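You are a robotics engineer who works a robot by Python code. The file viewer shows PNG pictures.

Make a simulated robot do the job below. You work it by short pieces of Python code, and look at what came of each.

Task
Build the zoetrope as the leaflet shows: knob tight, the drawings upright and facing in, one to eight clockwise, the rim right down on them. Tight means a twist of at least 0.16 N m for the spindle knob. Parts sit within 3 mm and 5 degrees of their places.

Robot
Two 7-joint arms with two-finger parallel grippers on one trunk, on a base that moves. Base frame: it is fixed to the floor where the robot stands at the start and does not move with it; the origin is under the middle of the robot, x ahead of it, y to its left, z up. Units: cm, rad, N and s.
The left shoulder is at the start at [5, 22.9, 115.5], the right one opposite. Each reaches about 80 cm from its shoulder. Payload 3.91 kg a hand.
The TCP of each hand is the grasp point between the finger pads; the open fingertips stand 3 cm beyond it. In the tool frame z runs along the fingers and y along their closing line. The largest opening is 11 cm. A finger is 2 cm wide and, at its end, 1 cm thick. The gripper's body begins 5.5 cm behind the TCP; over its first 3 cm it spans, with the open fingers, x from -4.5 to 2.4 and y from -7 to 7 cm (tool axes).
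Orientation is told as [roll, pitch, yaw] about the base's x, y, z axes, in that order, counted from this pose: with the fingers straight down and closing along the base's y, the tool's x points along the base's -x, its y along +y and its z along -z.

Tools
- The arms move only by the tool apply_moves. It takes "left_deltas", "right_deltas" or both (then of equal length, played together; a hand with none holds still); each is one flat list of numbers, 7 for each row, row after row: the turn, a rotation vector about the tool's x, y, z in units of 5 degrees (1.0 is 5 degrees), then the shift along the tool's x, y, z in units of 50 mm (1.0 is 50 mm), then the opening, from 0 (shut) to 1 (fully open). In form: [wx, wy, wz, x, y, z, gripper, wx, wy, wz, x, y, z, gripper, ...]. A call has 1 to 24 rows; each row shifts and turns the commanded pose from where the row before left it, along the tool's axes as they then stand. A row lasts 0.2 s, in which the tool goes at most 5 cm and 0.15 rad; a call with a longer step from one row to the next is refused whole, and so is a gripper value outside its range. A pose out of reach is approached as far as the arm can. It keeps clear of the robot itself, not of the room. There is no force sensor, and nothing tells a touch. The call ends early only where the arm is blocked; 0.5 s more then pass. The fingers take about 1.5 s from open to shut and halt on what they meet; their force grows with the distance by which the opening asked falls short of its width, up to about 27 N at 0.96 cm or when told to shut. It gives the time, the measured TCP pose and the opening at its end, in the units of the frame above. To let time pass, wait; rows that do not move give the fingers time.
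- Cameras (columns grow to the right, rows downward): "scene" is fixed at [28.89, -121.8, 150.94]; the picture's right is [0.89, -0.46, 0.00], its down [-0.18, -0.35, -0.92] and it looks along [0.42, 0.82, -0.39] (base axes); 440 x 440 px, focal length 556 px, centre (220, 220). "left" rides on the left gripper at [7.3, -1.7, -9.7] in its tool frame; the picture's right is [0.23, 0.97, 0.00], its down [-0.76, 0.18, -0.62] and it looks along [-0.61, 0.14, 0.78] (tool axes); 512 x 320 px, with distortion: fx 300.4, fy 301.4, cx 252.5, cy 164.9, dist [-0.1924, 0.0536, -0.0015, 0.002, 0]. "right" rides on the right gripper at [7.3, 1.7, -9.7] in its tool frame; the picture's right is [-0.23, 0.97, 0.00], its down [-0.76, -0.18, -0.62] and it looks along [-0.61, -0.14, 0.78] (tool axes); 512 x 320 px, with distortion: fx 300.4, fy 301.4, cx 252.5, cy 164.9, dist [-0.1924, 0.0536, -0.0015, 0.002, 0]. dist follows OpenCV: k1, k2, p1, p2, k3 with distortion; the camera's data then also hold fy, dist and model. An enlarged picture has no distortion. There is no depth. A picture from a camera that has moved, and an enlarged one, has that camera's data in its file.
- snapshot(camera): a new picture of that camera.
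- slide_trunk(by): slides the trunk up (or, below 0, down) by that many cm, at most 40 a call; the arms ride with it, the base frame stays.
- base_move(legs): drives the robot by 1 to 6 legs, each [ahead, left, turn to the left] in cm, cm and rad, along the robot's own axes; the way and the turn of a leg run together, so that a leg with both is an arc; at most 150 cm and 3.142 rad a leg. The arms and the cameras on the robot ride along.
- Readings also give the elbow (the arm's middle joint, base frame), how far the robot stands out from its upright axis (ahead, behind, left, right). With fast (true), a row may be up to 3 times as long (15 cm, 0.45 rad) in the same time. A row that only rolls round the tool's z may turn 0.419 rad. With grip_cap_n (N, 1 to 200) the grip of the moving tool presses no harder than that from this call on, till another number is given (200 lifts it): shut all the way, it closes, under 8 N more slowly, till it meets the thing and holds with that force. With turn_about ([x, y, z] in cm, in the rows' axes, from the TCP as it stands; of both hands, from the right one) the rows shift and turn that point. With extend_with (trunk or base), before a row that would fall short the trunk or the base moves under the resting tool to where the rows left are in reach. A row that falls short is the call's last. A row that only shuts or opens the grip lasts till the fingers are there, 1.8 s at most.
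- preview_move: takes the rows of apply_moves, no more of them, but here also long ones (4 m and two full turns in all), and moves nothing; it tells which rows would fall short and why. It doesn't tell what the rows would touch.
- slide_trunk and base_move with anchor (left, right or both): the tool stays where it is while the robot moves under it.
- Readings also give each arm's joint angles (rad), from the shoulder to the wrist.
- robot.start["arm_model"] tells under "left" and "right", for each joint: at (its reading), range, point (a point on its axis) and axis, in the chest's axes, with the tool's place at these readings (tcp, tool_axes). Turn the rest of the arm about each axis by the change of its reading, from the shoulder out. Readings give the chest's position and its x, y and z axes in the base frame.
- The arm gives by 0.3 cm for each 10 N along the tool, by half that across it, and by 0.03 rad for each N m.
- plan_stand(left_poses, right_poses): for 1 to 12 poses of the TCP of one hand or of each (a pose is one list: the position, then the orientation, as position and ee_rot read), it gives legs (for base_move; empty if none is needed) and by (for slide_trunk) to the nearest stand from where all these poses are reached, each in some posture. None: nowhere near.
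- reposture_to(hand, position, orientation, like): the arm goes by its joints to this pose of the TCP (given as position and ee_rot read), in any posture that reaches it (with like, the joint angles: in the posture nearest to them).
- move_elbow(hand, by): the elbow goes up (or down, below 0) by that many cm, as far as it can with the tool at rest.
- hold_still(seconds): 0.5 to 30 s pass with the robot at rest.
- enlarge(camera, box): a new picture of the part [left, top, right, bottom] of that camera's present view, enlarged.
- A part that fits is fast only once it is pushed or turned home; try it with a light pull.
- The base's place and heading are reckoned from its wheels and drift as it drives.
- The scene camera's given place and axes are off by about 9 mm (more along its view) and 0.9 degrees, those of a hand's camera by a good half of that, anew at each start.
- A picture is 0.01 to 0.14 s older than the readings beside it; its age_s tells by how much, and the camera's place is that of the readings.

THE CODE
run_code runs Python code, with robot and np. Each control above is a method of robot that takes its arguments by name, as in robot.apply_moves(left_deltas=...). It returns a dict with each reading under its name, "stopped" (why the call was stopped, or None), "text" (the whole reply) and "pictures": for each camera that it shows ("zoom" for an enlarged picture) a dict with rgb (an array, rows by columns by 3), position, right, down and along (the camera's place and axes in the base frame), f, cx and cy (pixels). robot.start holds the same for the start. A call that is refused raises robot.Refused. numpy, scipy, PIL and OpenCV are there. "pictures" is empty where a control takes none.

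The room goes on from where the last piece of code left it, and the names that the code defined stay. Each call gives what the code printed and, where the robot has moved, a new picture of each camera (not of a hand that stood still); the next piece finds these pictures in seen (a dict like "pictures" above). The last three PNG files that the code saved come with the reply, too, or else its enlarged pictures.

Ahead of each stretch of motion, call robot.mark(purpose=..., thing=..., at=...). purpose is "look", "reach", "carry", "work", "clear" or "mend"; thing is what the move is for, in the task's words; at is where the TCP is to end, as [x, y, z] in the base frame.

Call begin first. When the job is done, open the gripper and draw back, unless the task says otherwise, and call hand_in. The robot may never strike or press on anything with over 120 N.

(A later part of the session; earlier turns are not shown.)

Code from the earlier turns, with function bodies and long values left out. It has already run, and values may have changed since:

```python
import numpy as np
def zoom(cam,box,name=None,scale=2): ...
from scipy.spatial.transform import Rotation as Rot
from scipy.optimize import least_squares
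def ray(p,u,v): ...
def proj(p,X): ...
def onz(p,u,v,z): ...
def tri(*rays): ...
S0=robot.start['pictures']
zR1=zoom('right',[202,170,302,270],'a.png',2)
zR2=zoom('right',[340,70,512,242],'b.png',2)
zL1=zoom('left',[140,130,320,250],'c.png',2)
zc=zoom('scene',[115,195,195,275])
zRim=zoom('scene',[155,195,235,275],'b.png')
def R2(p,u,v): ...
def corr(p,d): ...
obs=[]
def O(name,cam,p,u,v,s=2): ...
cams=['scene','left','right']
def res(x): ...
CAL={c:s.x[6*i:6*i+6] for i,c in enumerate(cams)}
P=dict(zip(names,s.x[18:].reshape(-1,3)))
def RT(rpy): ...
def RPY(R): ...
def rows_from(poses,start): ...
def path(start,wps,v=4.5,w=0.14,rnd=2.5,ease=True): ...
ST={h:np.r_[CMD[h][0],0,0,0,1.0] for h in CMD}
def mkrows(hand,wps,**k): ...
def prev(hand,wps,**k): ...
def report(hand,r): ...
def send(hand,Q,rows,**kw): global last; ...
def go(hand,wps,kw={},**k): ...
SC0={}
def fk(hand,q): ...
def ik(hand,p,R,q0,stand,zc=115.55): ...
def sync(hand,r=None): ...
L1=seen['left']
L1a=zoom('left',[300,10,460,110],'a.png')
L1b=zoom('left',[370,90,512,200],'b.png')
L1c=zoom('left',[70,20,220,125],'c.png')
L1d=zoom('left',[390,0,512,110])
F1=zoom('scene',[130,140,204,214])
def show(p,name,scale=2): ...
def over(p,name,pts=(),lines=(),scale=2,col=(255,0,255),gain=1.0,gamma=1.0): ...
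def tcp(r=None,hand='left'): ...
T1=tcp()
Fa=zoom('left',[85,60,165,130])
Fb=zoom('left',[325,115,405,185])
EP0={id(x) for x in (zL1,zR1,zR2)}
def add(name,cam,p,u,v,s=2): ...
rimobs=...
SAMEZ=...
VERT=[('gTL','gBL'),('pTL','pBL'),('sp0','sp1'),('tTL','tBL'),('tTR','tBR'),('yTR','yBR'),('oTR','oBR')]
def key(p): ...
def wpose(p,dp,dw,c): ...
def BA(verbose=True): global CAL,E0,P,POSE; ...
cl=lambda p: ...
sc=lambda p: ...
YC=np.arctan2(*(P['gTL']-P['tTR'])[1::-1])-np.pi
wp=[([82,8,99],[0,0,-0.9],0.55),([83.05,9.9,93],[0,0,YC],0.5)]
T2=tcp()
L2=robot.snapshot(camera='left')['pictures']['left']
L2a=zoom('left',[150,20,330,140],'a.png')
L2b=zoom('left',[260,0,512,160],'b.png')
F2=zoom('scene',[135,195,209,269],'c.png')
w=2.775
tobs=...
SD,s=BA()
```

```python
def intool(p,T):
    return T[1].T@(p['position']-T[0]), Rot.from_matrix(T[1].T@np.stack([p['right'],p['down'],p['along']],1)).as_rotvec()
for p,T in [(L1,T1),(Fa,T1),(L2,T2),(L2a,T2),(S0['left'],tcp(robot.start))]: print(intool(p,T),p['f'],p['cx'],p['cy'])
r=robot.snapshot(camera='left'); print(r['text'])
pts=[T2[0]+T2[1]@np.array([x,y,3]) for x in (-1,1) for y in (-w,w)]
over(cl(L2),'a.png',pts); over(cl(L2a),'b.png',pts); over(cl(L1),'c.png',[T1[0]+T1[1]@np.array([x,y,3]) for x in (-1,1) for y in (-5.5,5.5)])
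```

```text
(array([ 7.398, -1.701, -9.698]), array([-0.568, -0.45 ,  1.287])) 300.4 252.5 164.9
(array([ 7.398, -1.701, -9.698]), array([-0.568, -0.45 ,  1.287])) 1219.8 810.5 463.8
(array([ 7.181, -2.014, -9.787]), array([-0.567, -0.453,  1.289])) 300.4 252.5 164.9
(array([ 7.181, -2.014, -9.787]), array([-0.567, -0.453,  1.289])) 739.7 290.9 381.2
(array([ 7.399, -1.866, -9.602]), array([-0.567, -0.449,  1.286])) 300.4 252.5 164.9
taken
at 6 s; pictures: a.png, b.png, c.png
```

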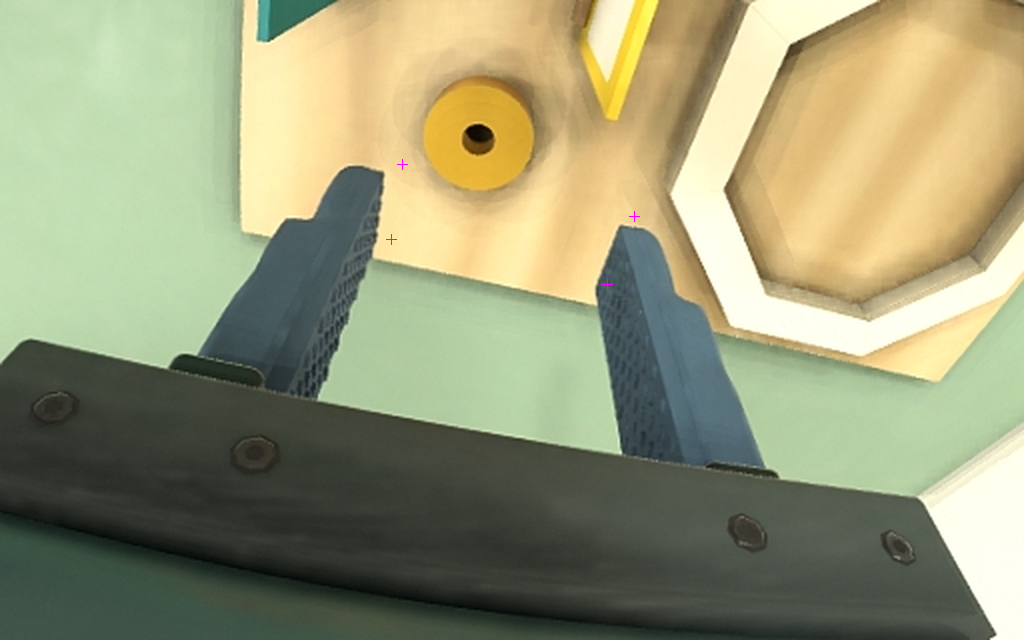

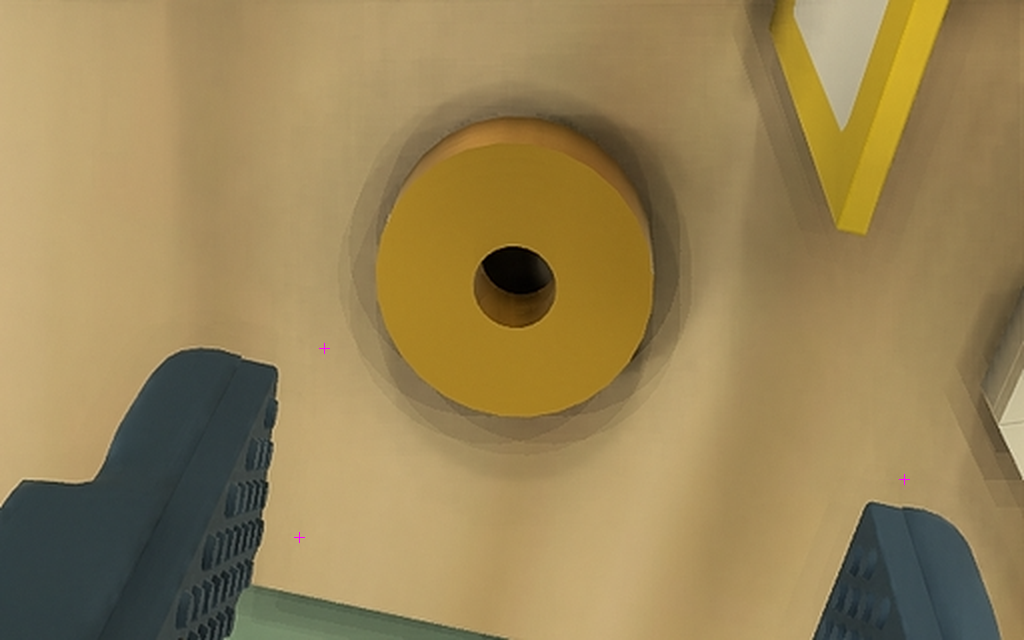

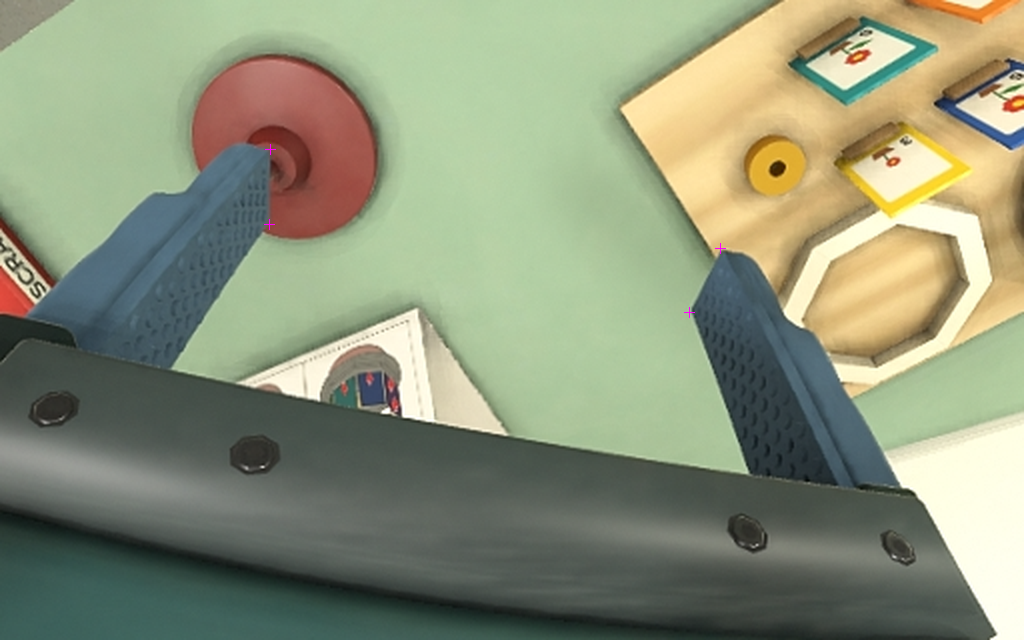

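```python
MP=np.array([7.3,-1.75,-9.7]); MR=Rot.from_rotvec([-0.5675,-0.4505,1.2872]).as_matrix()
def ortho(R): U,_,Vt=np.linalg.svd(R); return U@Vt
def fromcam(p):
    R=ortho(np.stack([p['right'],p['down'],p['along']],1))@MR.T; return np.array(p['position'])-R@MP,R
def fuse(T,p):
    Tc=fromcam(p); return (T[0]+Tc[0])/2, ortho(T[1]+Tc[1])
def fix(p,T):
    p['position']=T[0]+T[1]@MP; R=T[1]@MR; p['right'],p['down'],p['along']=R[:,0],R[:,1],R[:,2]; p['T']=T; return p
T0f=fuse(tcp(robot.start),zL1); T1f=fuse(T1,L1); T2f=fuse(T2,L2)
fix(zL1,T0f)
for p in (L1,L1a,L1b,L1c,L1d,Fa,Fb): fix(p,T1f)
for p in (L2,L2a,L2b): fix(p,T2f)
tobs=[(c,p,(T1f if T is T1 else T2f),xt,uv) for c,p,T,xt,uv in tobs]
def BA(verbose=True):
    global CAL,P,POSE,E0
    names=sorted({o[0] for o in obs}); keys=sorted({key(o[2]) for o in obs if o[1]!='scene'})
    X0=np.array([P[n] if n in P else tri(*[ray(corr(o[2],CAL[o[1]]),*o[3]) for o in obs if o[0]==n])[0] for n in names])
    pics={}
    for o in obs: pics.setdefault(id(o[2]),(o[1],o[2],[]))[2].append((names.index(o[0]),o[3]))
    nk=len(keys)
    def res(x):
        D={c:x[6*i:6*i+6] for i,c in enumerate(cams)}; e0=x[18:24]; pk=x[24:24+6*nk].reshape(-1,6); X=x[24+6*nk:].reshape(-1,3); Q=dict(zip(names,X)); r=[]
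        for c,p,l in pics.values():
            q=corr(p,D[c])
            if c!='scene':
                d=pk[keys.index(key(p))]; q=wpose(q,d[:3],d[3:],p['T'][0] if 'T' in p else q['position'])
            if id(p) in EP0: q=wpose(q,e0[:3],e0[3:],np.array([28,-16,60.]))
            r.append((proj(q,X[[i for i,_ in l]])-np.array([uv for _,uv in l])).ravel()/0.8)
        for c,p,T,xt,uv in tobs:
            Xw=T[0]+T[1]@np.array(xt)
            if c=='scene':
                k=tuple(np.round(T[0]+T[1]@MP,2))
                if k in keys: d=pk[keys.index(k)]; Xw=T[0]+d[:3]+Rot.from_rotvec(d[3:]).as_matrix()@T[1]@np.array(xt)
            r.append((proj(corr(p,D[c]),Xw)[0]-np.array(uv)/2)/(2.0))
        for c in cams:
            k=1.5 if c=='scene' else .55
            r+= [D[c][:3]/(.6*k),D[c][3:]/(.01*k)]
        r+=[e0/[.5,.5,.1,.001,.001,.01],(pk/[.07,.07,.07,.002,.002,.002]).ravel()]
        for g in SAMEZ:
            zz=np.array([Q[n][2] for n in g]); r.append((zz-zz.mean())/.03)
        for a,b in VERT: r.append((Q[a][:2]-Q[b][:2])/.1)
        return np.concatenate(r)
    x0=np.r_[np.concatenate([CAL[c] for c in cams]),np.zeros(6+6*nk),X0.ravel()]
    s=least_squares(res,x0,loss='soft_l1',f_scale=2,x_scale='jac',max_nfev=30)
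    CAL={c:s.x[6*i:6*i+6] for i,c in enumerate(cams)}; P=dict(zip(names,s.x[24+6*nk:].reshape(-1,3))); POSE=dict(zip(keys,s.x[24:24+6*nk].reshape(-1,6))); E0=s.x[18:24]
    C=np.linalg.inv(s.jac.T@s.jac); sd=np.sqrt(np.diag(C))
    if verbose:
        print({c:np.round(v,4).tolist() for c,v in CAL.items()},'\nsd',np.round(sd[:12],4).tolist(),'\ne0',E0,'cost',s.cost,len(s.fun),'max',np.abs(s.fun).max())
        for k,v in POSE.items(): print(np.array(k),v)
    return dict(zip(names,sd[24+6*nk:].reshape(-1,3))),s
SD,s=BA()
for n in ['wash','t1','yTR','sp0','sp1','hub','ro_a','tTR']: print(n,P[n],SD[n])
for c,p,T,xt,uv in tobs: print(c,xt,proj(corr(p,CAL[c]),T[0]+T[1]@np.array(xt))[0]*2-np.array(uv))
print('washer by this view',onz(cl(L2a),515/2,287/2,P['wash'][2]), 'T2f',T2f[0],'ST',ST['left'])
```

```text
{'scene': [0.1531, -0.6283, 0.7361, 0.0135, 0.0048, -0.0062], 'left': [0.4885, 0.3803, 0.3011, 0.0096, -0.0131, -0.0132], 'right': [0.0169, -0.1854, 0.479, 0.0019, 0.0002, 0.0039]} 
sd [0.3383, 0.2514, 0.4304, 0.0017, 0.0023, 0.0018, 0.0463, 0.0405, 0.0286, 0.0027, 0.0028, 0.0018] 
e0 [-0.089 -0.219  0.007  0.    -0.     0.012] cost 66.22161656539164 315 max 5.244793130884702
[ 32.53 -10.76 126.49] [ 0.005 -0.    -0.019  0.     0.    -0.   ]
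[ 34.    21.06 118.21] [-0.006 -0.004  0.022 -0.    -0.     0.001]
[ 67.24  -6.18 118.13] [ 0.034  0.002 -0.019 -0.002  0.002 -0.001]
[ 77.65  15.04 102.72] [-0.035 -0.002  0.014  0.    -0.001 -0.   ]
wash [82.609  9.419 83.985] [0.069 0.064 0.087]
t1 [79.1   -0.336 82.772] [0.068 0.066 0.09 ]
yTR [82.628 13.642 90.295] [0.069 0.062 0.078]
sp0 [ 80.442 -21.639  84.998] [0.113 0.149 0.121]
sp1 [ 80.423 -21.643  88.657] [0.111 0.147 0.113]
hub [82.588 36.487 86.153] [0.15  0.267 0.156]
ro_a [88.371 13.02  84.094] [0.083 0.072 0.095]
tTR [76.443  9.52  90.298] [0.066 0.068 0.08 ]
left [1, -5.5, 3] [ 0.438 -1.817]
left [-1, -5.5, 3] [1.514 6.251]
left [1, 5.5, 3] [ 0.726 -3.642]
left [-1, 5.5, 3] [-3.792  1.732]
scene [1, -6.5, 3] [1.219 0.578]
scene [-1, -6.5, 3] [-3.819  0.3  ]
scene [1, 5.5, 3] [ 0.947 -3.182]
left [1, -2.775, 3] [ 5.949 -0.844]
left [1, 2.775, 3] [-1.884 -4.022]
left [-1, 2.775, 3] [-2.688  1.215]
scene [1, 2.775, 3] [-1.728 -3.021]
scene [-1, -2.775, 3] [ 2.598 -4.192]
washer by this view [82.634  9.422 83.985] T2f [83.208  9.944 93.047] ST [83.05   9.9   93.     0.     0.    -0.973  0.5  ]
at 6 s; pictures: none, as the robot has not moved
```

```python
OFF=T2f[0]-ST['left'][:3]
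def W(p,yaw,g,tilt=(0,0)): return (np.array(p,float)-OFF,[tilt[0],tilt[1],yaw],g)
def grip(g,hand='left',**kw):
    s=ST[hand].copy(); s[6]=g
    return send(hand,[s],[[0,0,0,0,0,0,g]],**kw)
def hz(box,name=None,T=None):
    z=zoom('left',box,name); return fix(z,T or TN)
def now():
    """fused tool pose and a fresh left picture"""
    global TN,LN
    p=robot.snapshot(camera='left')['pictures']['left']; TN=fuse(tcp(),p); LN=fix(p,TN)
    print('fused',TN[0],RPY(TN[1]),'fused-cmd',TN[0]-ST['left'][:3]); return TN
robot.mark(purpose='reach',thing='washer',at=[82.63,9.42,86.0])
go('left',[W([82.63,9.42,90],YC,0.48),W([82.63,9.42,86.0],YC,0.45)],v=2.5,rnd=1)
F3=zoom('scene',[145,215,205,275],'a.png')
grip(0,grip_cap_n=18)
now(); L3=hz([170,70,330,170],'b.png'); F3b=zoom('scene',[145,215,205,275],'c.png')
```

```text
t 7.5 stop None pos [82.42  9.33 85.9 ] rot [-0.001 -0.004 -0.973] err [-0.052 -0.046 -0.053] [-0.004 -0.001 -0.   ] grip 5.02 q [ 1.314  1.227 -1.578  1.667  1.461 -1.33  -0.225] chest [28.67, -16.54, 115.54]
t 8.7 stop None pos [82.62  9.38 86.13] rot [ 0.001 -0.004 -0.973] err [0.148 0.004 0.177] [-0.003 -0.003 -0.   ] grip 3.53 q [ 1.316  1.227 -1.576  1.669  1.461 -1.332 -0.225] chest [28.67, -16.54, 115.54]
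fused [82.531  9.363 86.171] [-0.    -0.004 -0.974] fused-cmd [ 0.059 -0.013  0.218]
at 9 s; pictures: scene, left, a.png, b.png, c.png
```

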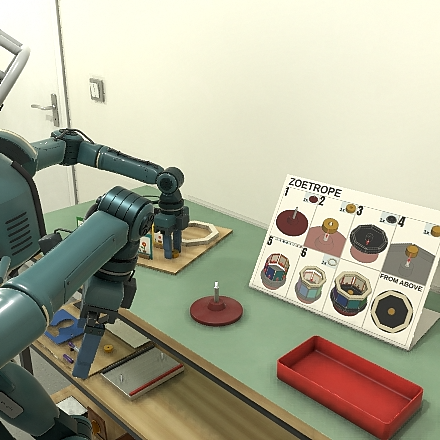

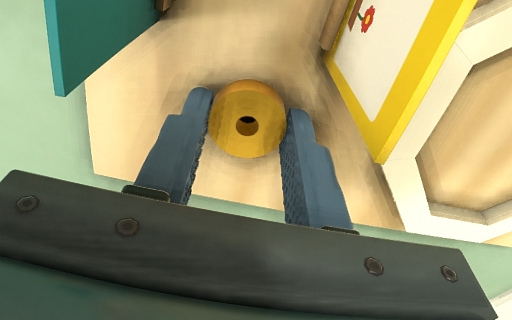

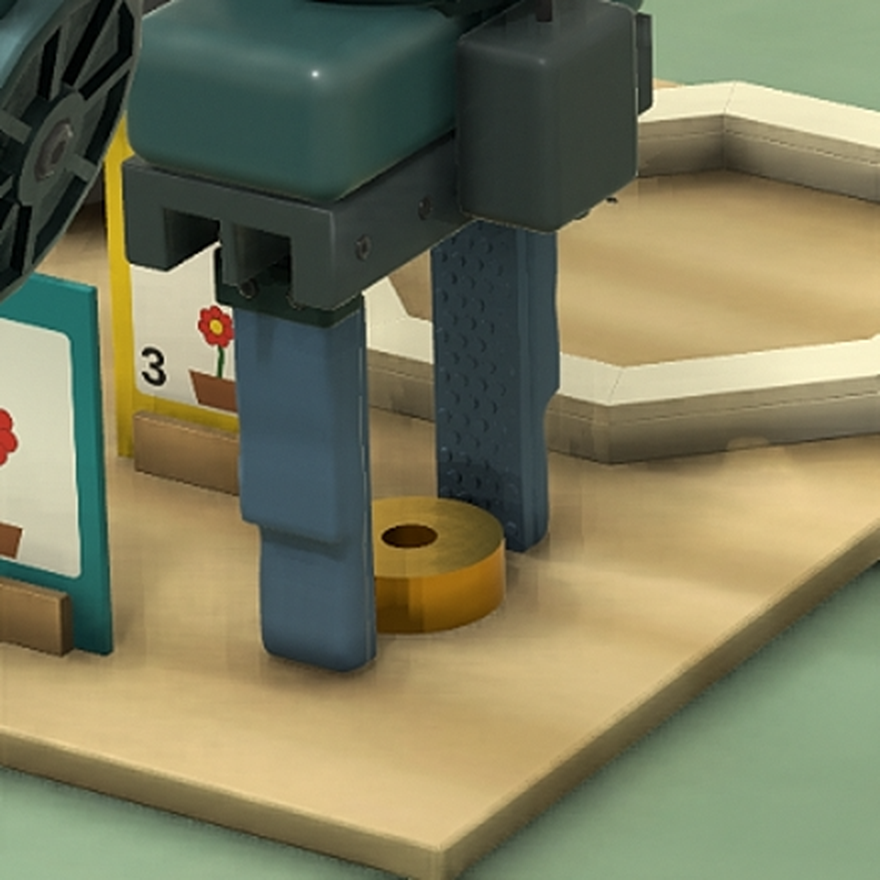

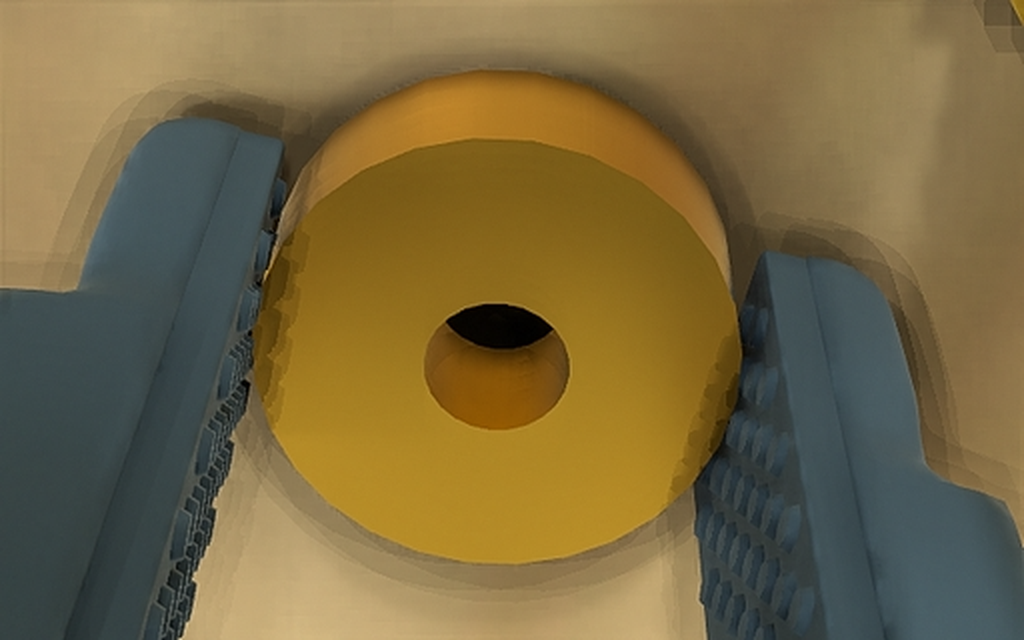

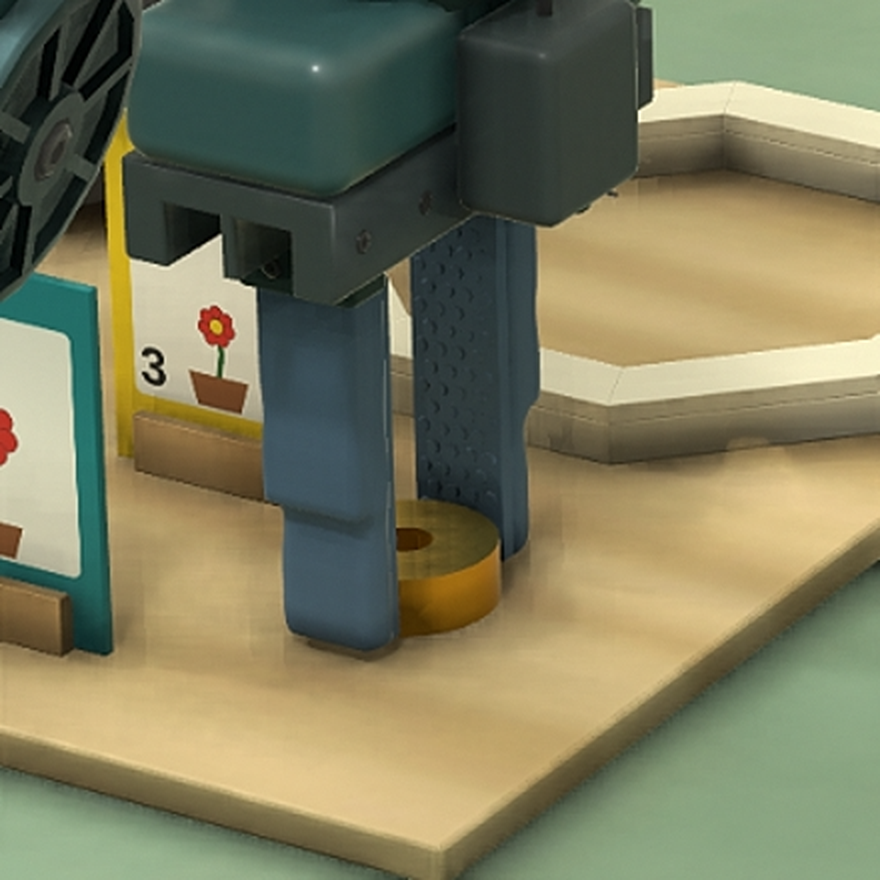

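```python
def ray_tool(p,u,v):
    o,d=ray(cl(p),u,v); T=p['T']; return T[1].T@(o-T[0]),T[1].T@d
def on_tool(p,u,v,ax,val):
    o,d=ray_tool(p,u,v); return o+d*(val-o[ax])/d[ax]
def circ_tool(p,uvs,rad,z0):
    def f(x): return [np.hypot(*(on_tool(p,u/2,v/2,2,x[2])[:2]-x[:2]))-rad for u,v in uvs]
    s=least_squares(f,[0,0,z0]); return s.x,np.abs(s.fun).max()
print(circ_tool(L3,[(252,350),(742,350),(497,138),(497,564)],1.8,2))
print(on_tool(L3,497/2,366/2,2,TN[0][2]-83.99),[np.hypot(*on_tool(L3,u/2,v/2,2,2.1)[:2]-on_tool(L3,497/2,365/2,2,2.1)[:2]).round(3) for u,v in [(425,367),(569,367),(497,304),(497,430)]])
OFF=np.array([0.08,0,0.1])
wp=[W([82.6,9.2,91],YC,0),W([81.6,-6,97.5],-0.75,0),W([80.42,-21.64,95.5],-0.475,0)]
prev('left',wp)
robot.mark(purpose='carry',thing='washer',at=[80.42,-21.64,88.3])
go('left',wp); now(); T4=TN; L4=LN
L4a=hz([170,40,330,170],'a.png'); F4=zoom('scene',[180,245,254,319],'b.png')
```

```text
(array([-0.04 ,  0.006,  2.176]), np.float64(0.0006353303786295061))
[-0.024  0.004  2.181] [np.float64(0.528), np.float64(0.527), np.float64(0.502), np.float64(0.562)]
10 rows: every row is in reach
t 11.2 stop None pos [ 80.47 -21.59  95.59] rot [-0.004  0.    -0.476] err [0.13 0.05 0.19] [-0.004  0.002 -0.001] grip 3.53 q [ 1.52   0.456 -1.513  1.477  1.525 -1.6    0.838] chest [28.7, -16.39, 115.09]
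fused [ 80.442 -21.599  95.577] [-0.004  0.001 -0.476] fused-cmd [0.102 0.041 0.177]
at 11 s; pictures: scene, left, a.png, b.png
```

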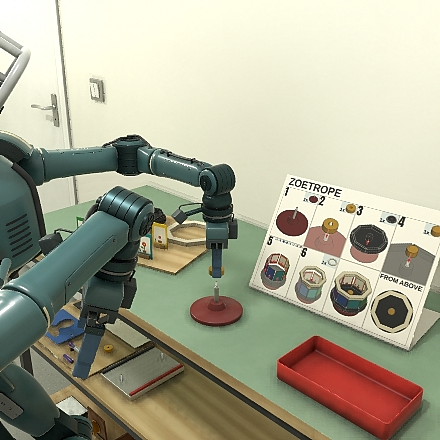

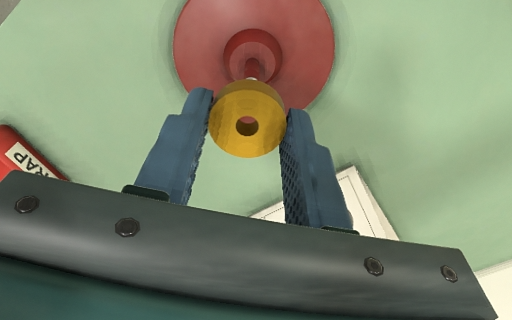

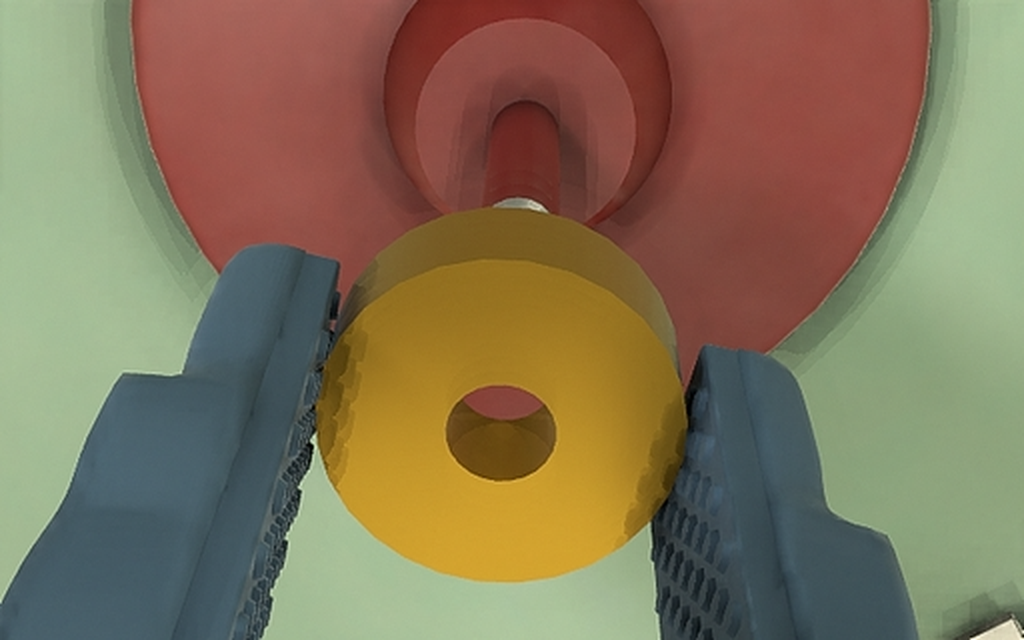

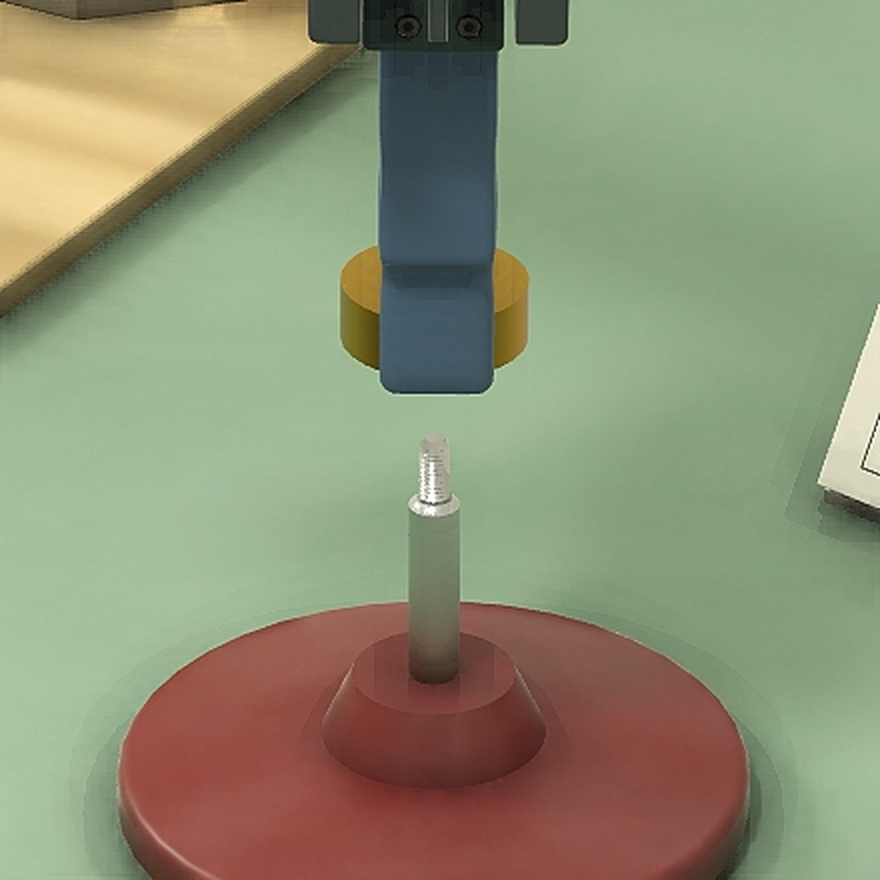

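```python
from scipy.ndimage import map_coordinates, gaussian_filter
def edge_pts(p,X,Nrm,srch=6,minmag=4,sig=0.8,gamma=1.0):
    """X: 3D points on the predicted edge, Nrm: 3D points a little to one side. p is a corrected picture. Returns measured uv and a mask."""
    img=gaussian_filter(255*(p['rgb']/255.)**gamma,(sig,sig,0))
    uv=proj(p,X); t=proj(p,Nrm)-uv; t/=np.linalg.norm(t,axis=1)[:,None]; n=np.stack([-t[:,1],t[:,0]],1)
    ss=np.arange(-srch,srch+.01,.25); out=[];ok=[];mg=[]
    H,Wd=img.shape[:2]
    for a,b,c in zip(uv,n,t):
        prof=0
        for k in (-1.5,0,1.5):
            q=a+k*c+ss[:,None]*b-0.5
            prof=prof+np.stack([map_coordinates(img[...,ch],[q[:,1],q[:,0]],order=1,mode='nearest') for ch in range(3)],1)/3
        g=np.linalg.norm(prof[4:]-prof[:-4],axis=1); i=g.argmax(); 
        lo,hi=max(0,i-4),min(len(g),i+5); ww=np.clip(g[lo:hi]-.6*g[i],0,None); s0=(ss[2:-2][lo:hi]*ww).sum()/max(ww.sum(),1e-9)
        m=a+s0*b; out.append(m); ok.append(g[i]>minmag and 0<i<len(g)-1 and 4<m[0]<Wd-4 and 4<m[1]<H-4)
    return np.array(out),np.array(ok),n
def circle(c,r,a): return np.array(c)+r*np.stack([np.cos(a),np.sin(a),0*a],1)
def fit_circle(p,c,r,a,fixr=False,srch=6,it=2):
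    c=np.array(c,float)
    for k in range(it):
        uv,ok,_=edge_pts(p,circle(c,r,a),circle(c,r,a+.01),srch if k==0 else 3)
        X=np.array([onz(p,*m,c[2]) for m in uv[ok]])
        s=least_squares(lambda x:np.hypot(X[:,0]-x[0],X[:,1]-x[1])-(r if fixr else x[2]),[c[0],c[1],r],loss='soft_l1',f_scale=.01)
        c[:2]=s.x[:2]; r=r if fixr else s.x[2]
    return c,r,ok.sum(),np.median(np.abs(s.fun))
q=cl(L4a)
c0=onz(q,526/2,137/2,85.0); print(c0)
aa=np.pi-0.475+np.linspace(-1.9,1.9,60)
c,rr,n,e=fit_circle(q,c0,1.5,aa); print(c,rr,n,e)
qs=sc(F4); print(fit_circle(qs,onz(qs,434/2,672/2,85.0),1.55,np.radians(-117)+np.linspace(-1.4,1.4,40)))
print('washer now',T4[0]+T4[1]@[-0.03,0.005,2.8], circ_tool(L4a,[(317,420),(686,420),(500,259),(502,582)],1.8,2))
over(q,'a.png',lines=[circle(c,rr,np.linspace(0,6.3,60)),circle(c,.47,np.linspace(0,6.3,60)),circle(c+[0,0,3.55],.47,np.linspace(0,6.3,60))])
for v in (437,503,512,672): 
    o,d=ray(qs,217,v/2); print(v,o[2]+d[2]*np.linalg.norm(c[:2]-o[:2])/np.linalg.norm(d[:2]))
```

```text
[ 80.533 -21.577  85.   ]
[ 80.489 -21.575  85.   ] 1.5838356619797413 60 0.0011704928634408418
(array([ 80.438, -21.645,  85.   ]), np.float64(1.5963451071691928), np.int64(38), np.float64(0.0030745745802174262))
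washer now [ 80.464 -21.617  92.777] (array([-0.081,  0.015,  2.254]), np.float64(0.005660323675632739))
437 90.11784854373283
503 88.67998401260155
512 88.48295007288195
672 84.9410093431742
at 11 s; pictures: a.png
```

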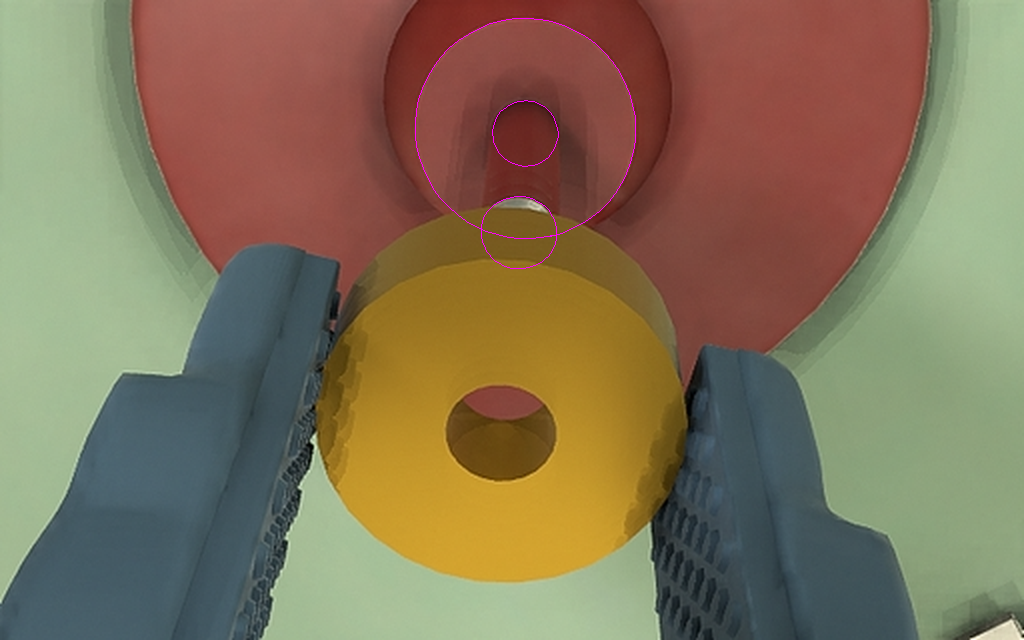

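```python
add('sp0','left',L4a,*(proj(q,c)[0]*2)); 
SP=c[:2].copy()
OFF=T4[0]-ST['left'][:3]
tgt=T4[0][:2]+(SP-(T4[0]+T4[1]@[-0.03,0.005,2.8])[:2])
go('left',[W([*tgt,93.5],-0.475,0),W([*tgt,88.4],-0.475,0)],v=1.0,rnd=0)
now(); F5=zoom('scene',[180,255,254,329],'a.png'); L5=hz([170,40,330,170],'b.png')
```

```text
t 13.3 stop None pos [ 80.53 -21.53  88.33] rot [-0.004 -0.002 -0.478] err [0.165 0.068 0.107] [-0.004  0.    -0.003] grip 3.53 q [ 1.396  0.447 -1.559  1.449  1.422 -1.487  0.824] chest [28.71, -16.4, 115.09]
fused [ 80.466 -21.622  88.398] [-0.003 -0.002 -0.478] fused-cmd [ 0.101 -0.024  0.176]
at 13 s; pictures: scene, left, a.png, b.png
```

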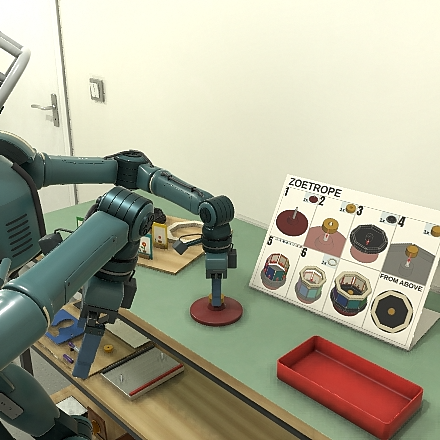

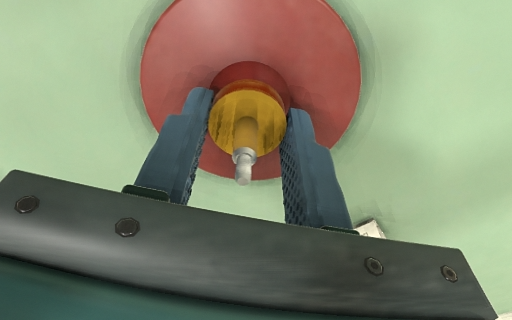

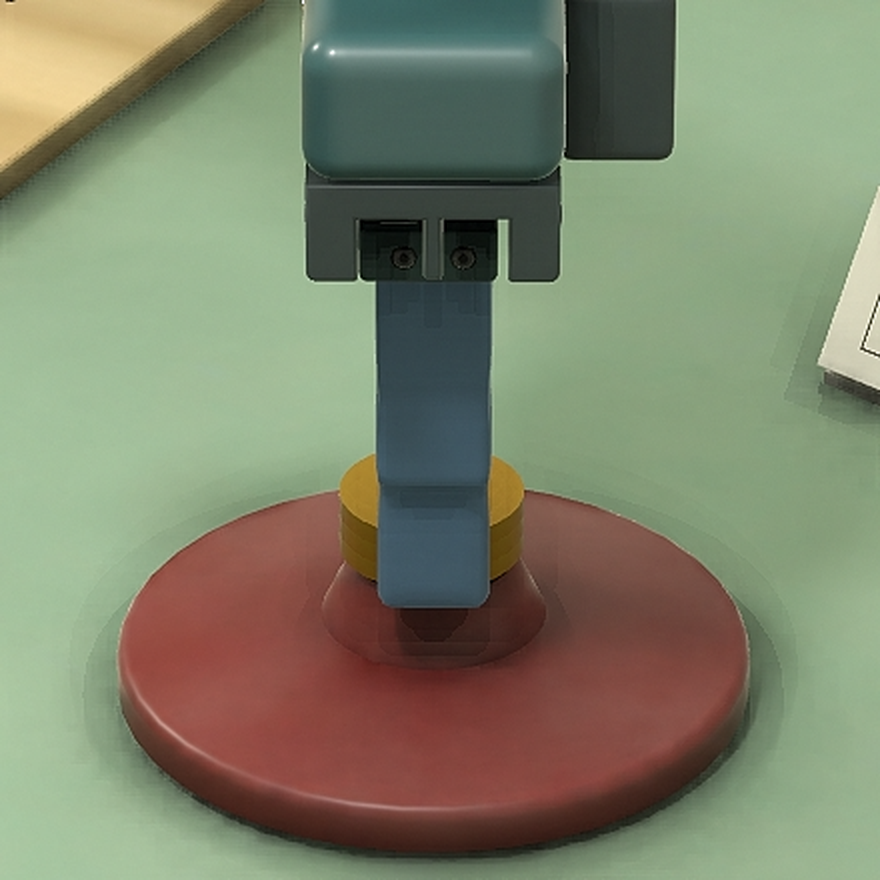

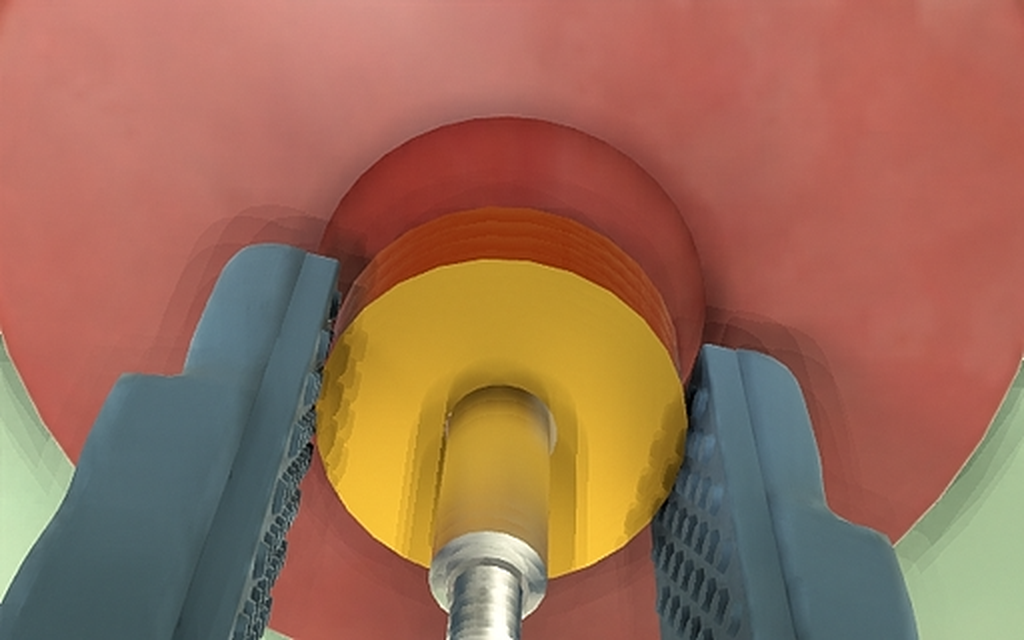

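```python
robot.mark(purpose='clear',thing='washer',at=[80.47,-21.6,96])
grip(0.47)
robot.mark(purpose='reach',thing='drum floor',at=[82.6,36.5,87.3])
wp=[W([*tgt,97],-0.475,0.47),W([81.3,5,100],-0.475,0.47),W([82.6,34,98.5],-0.475,0.47),W([82.6,36.5,95],-0.475,0.47)]
prev('left',wp); go('left',wp); now(); T6=TN; L6=LN
L6a=hz([120,0,390,170],'a.png'); F6=zoom('scene',[180,255,254,329],'b.png'); L6b=hz([190,20,310,100],'c.png')
```

```text
t 14.1 stop None pos [ 80.52 -21.52  88.32] rot [-0.004 -0.002 -0.478] err [0.155 0.078 0.097] [-0.004  0.    -0.003] grip 5.23 q [ 1.396  0.447 -1.559  1.449  1.422 -1.487  0.824] chest [28.69, -16.39, 115.09]
17 rows: every row is in reach
t 18.0 stop None pos [82.52 36.45 94.67] rot [-0.006  0.    -0.478] err [ 0.022 -0.009 -0.153] [-0.005  0.003 -0.003] grip 5.23 q [ 1.347  1.51  -1.374  1.138  1.573 -1.545 -0.555] chest [28.7, -16.39, 115.13]
fused [82.405 36.494 94.743] [-0.005 -0.    -0.478] fused-cmd [-0.094  0.035 -0.08 ]
at 18 s; pictures: scene, left, a.png, b.png, c.png
```

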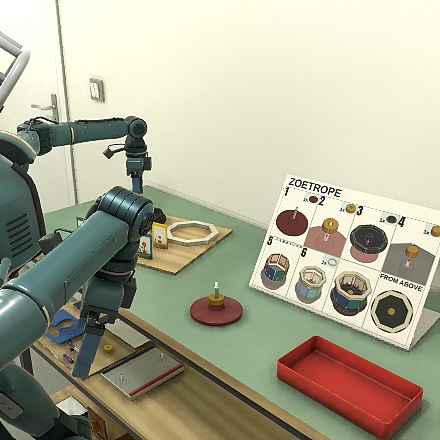

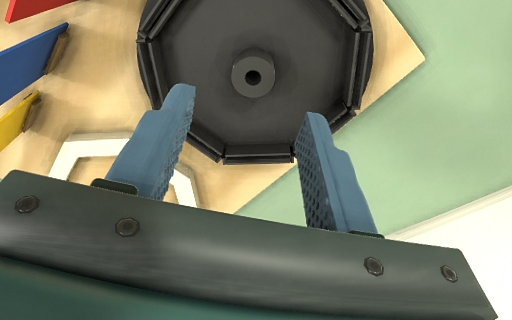

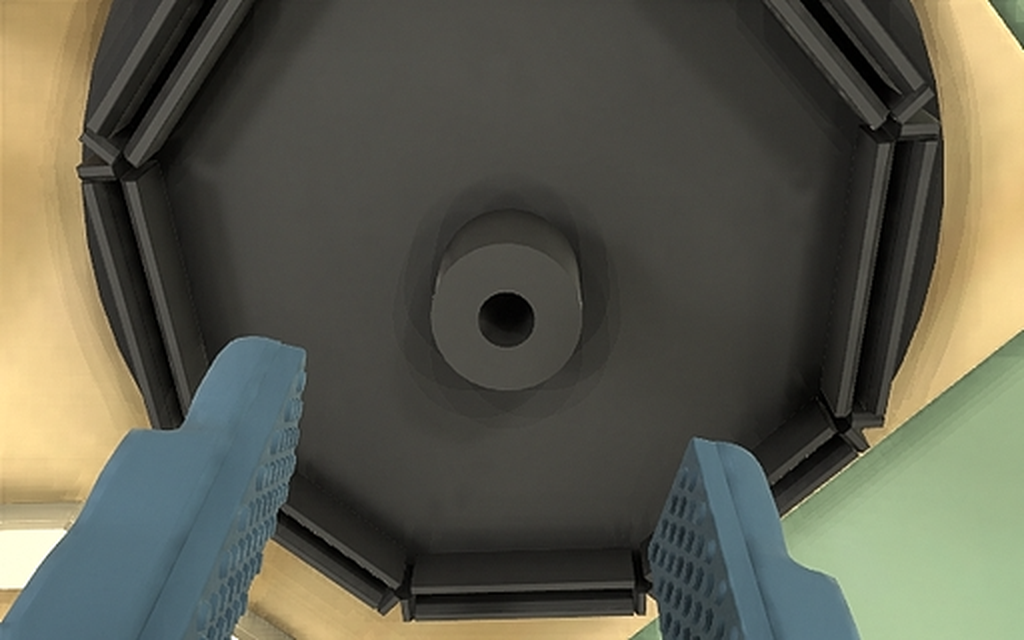

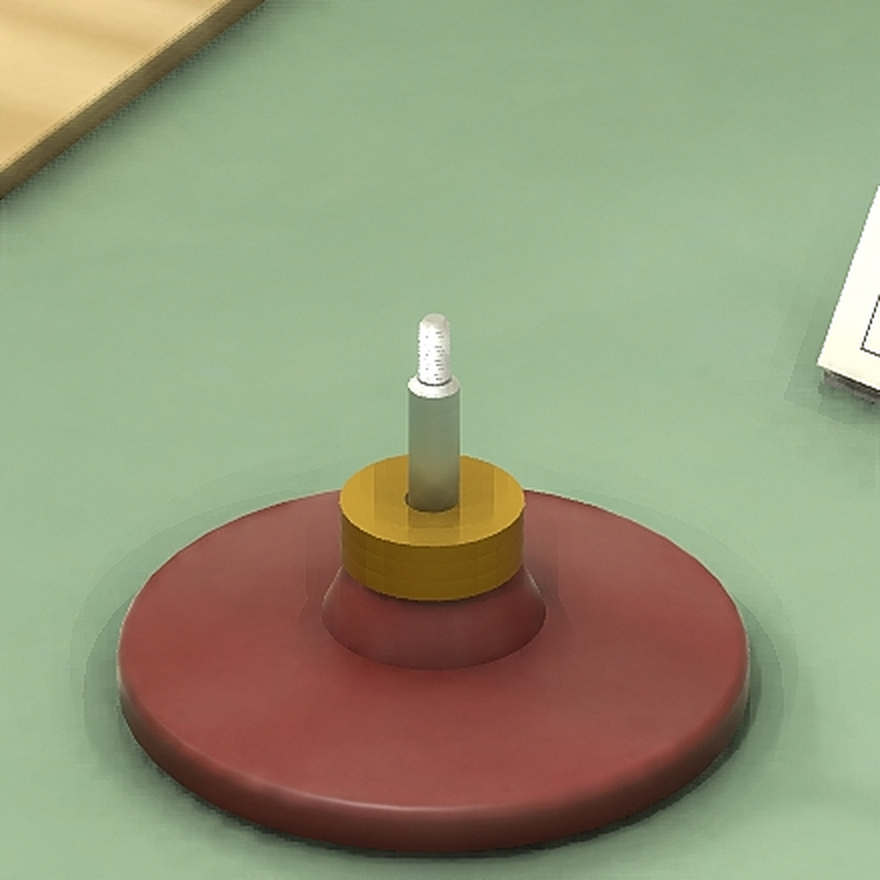

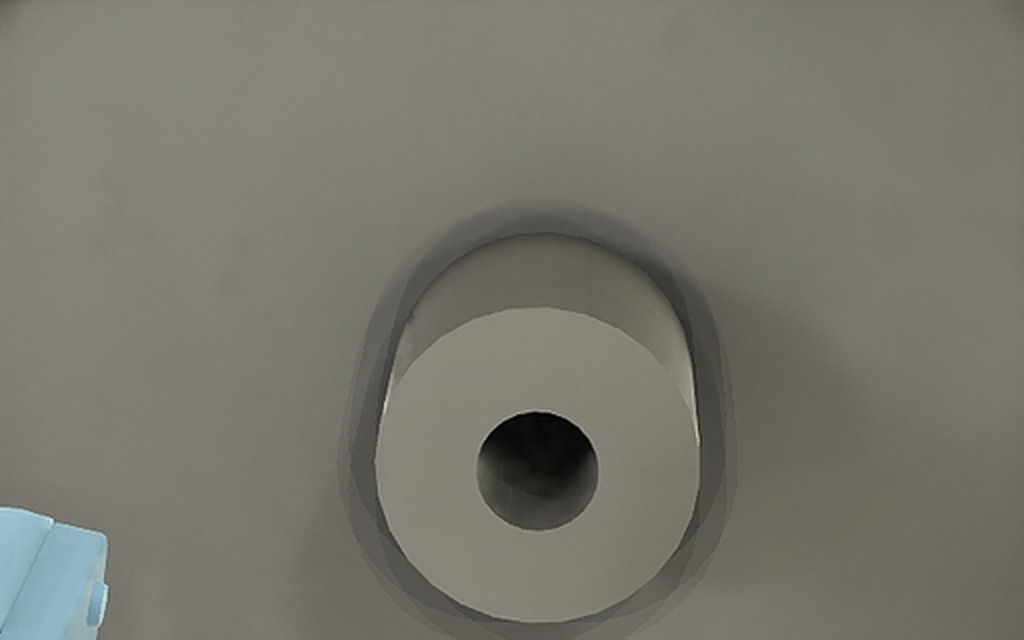

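```python
add('hub','left',L6b,538,470); add('t3b','left',L6,425,59,1)
obs[:]=[o for o in obs if o[0]!='t3b']
SD,s=BA()
for n in ['hub','t1','sp0','sp1','rTL','bTR']: print(n,P[n],SD[n])
q=cl(L6b); zh=P['hub'][2]
aa=np.linspace(0,6.28,60)
ch,rh,n,e=fit_circle(q,onz(q,269,235,zh),1.4,aa); print(ch,rh,n,e)
print(fit_circle(q,ch,0.52,aa))
for zz in (83.8,84.0,84.2,84.4): print(zz,np.linalg.norm(onz(q,544/2,233/2,zz)[:2]-ch[:2]))
L6c=hz([310,10,400,70]); L6d=hz([210,125,310,185]); L6e=hz([120,10,200,70])
over(L6c,'a.png',gamma=.6); over(L6d,'b.png',gamma=.6); over(SC0['drum'],'c.png',gamma=.55)
```

```text
{'scene': [0.1268, -0.637, 0.7595, 0.0135, 0.005, -0.0062], 'left': [0.4902, 0.3807, 0.3017, 0.0096, -0.0132, -0.0131], 'right': [0.0049, -0.1905, 0.5311, 0.002, 0.0008, 0.0041]} 
sd [0.2581, 0.2444, 0.3845, 0.0017, 0.0018, 0.0016, 0.0454, 0.0403, 0.0284, 0.0026, 0.0027, 0.0016] 
e0 [-0.041 -0.226  0.005  0.    -0.     0.012] cost 66.44073641909594 331 max 5.243966930148645
[ 32.53 -10.76 126.49] [ 0.005 -0.001 -0.02   0.     0.    -0.   ]
[ 34.    21.06 118.21] [-0.006 -0.003  0.023 -0.    -0.     0.001]
[ 67.24  -6.18 118.13] [ 0.046  0.008 -0.015 -0.002  0.002 -0.001]
[ 73.17 -19.78 105.29] [-0.013 -0.008 -0.003 -0.     0.    -0.   ]
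[ 75.14  38.35 104.45] [-0.015 -0.001 -0.005 -0.     0.     0.   ]
[ 77.65  15.04 102.72] [-0.018  0.001  0.02   0.001 -0.001 -0.   ]
hub [82.641 36.547 86.134] [0.075 0.07  0.103]
t1 [79.117 -0.329 82.779] [0.057 0.062 0.085]
sp0 [ 80.479 -21.586  84.978] [0.073 0.068 0.108]
sp1 [ 80.455 -21.595  88.64 ] [0.079 0.082 0.103]
rTL [71.859 29.614 90.294] [0.082 0.134 0.078]
bTR [78.626 19.543 90.304] [0.063 0.086 0.079]
[82.678 36.538 86.134] 1.3913818563244622 57 0.0024217007678228875
(array([82.679, 36.538, 86.134]), np.float64(0.5224704910531164), np.int64(60), np.float64(0.0008140201815331483))
83.8 1.309564064614248
84.0 1.3672651013871404
84.2 1.424975078490954
84.4 1.482692951988475
at 18 s; pictures: a.png, b.png, c.png
```

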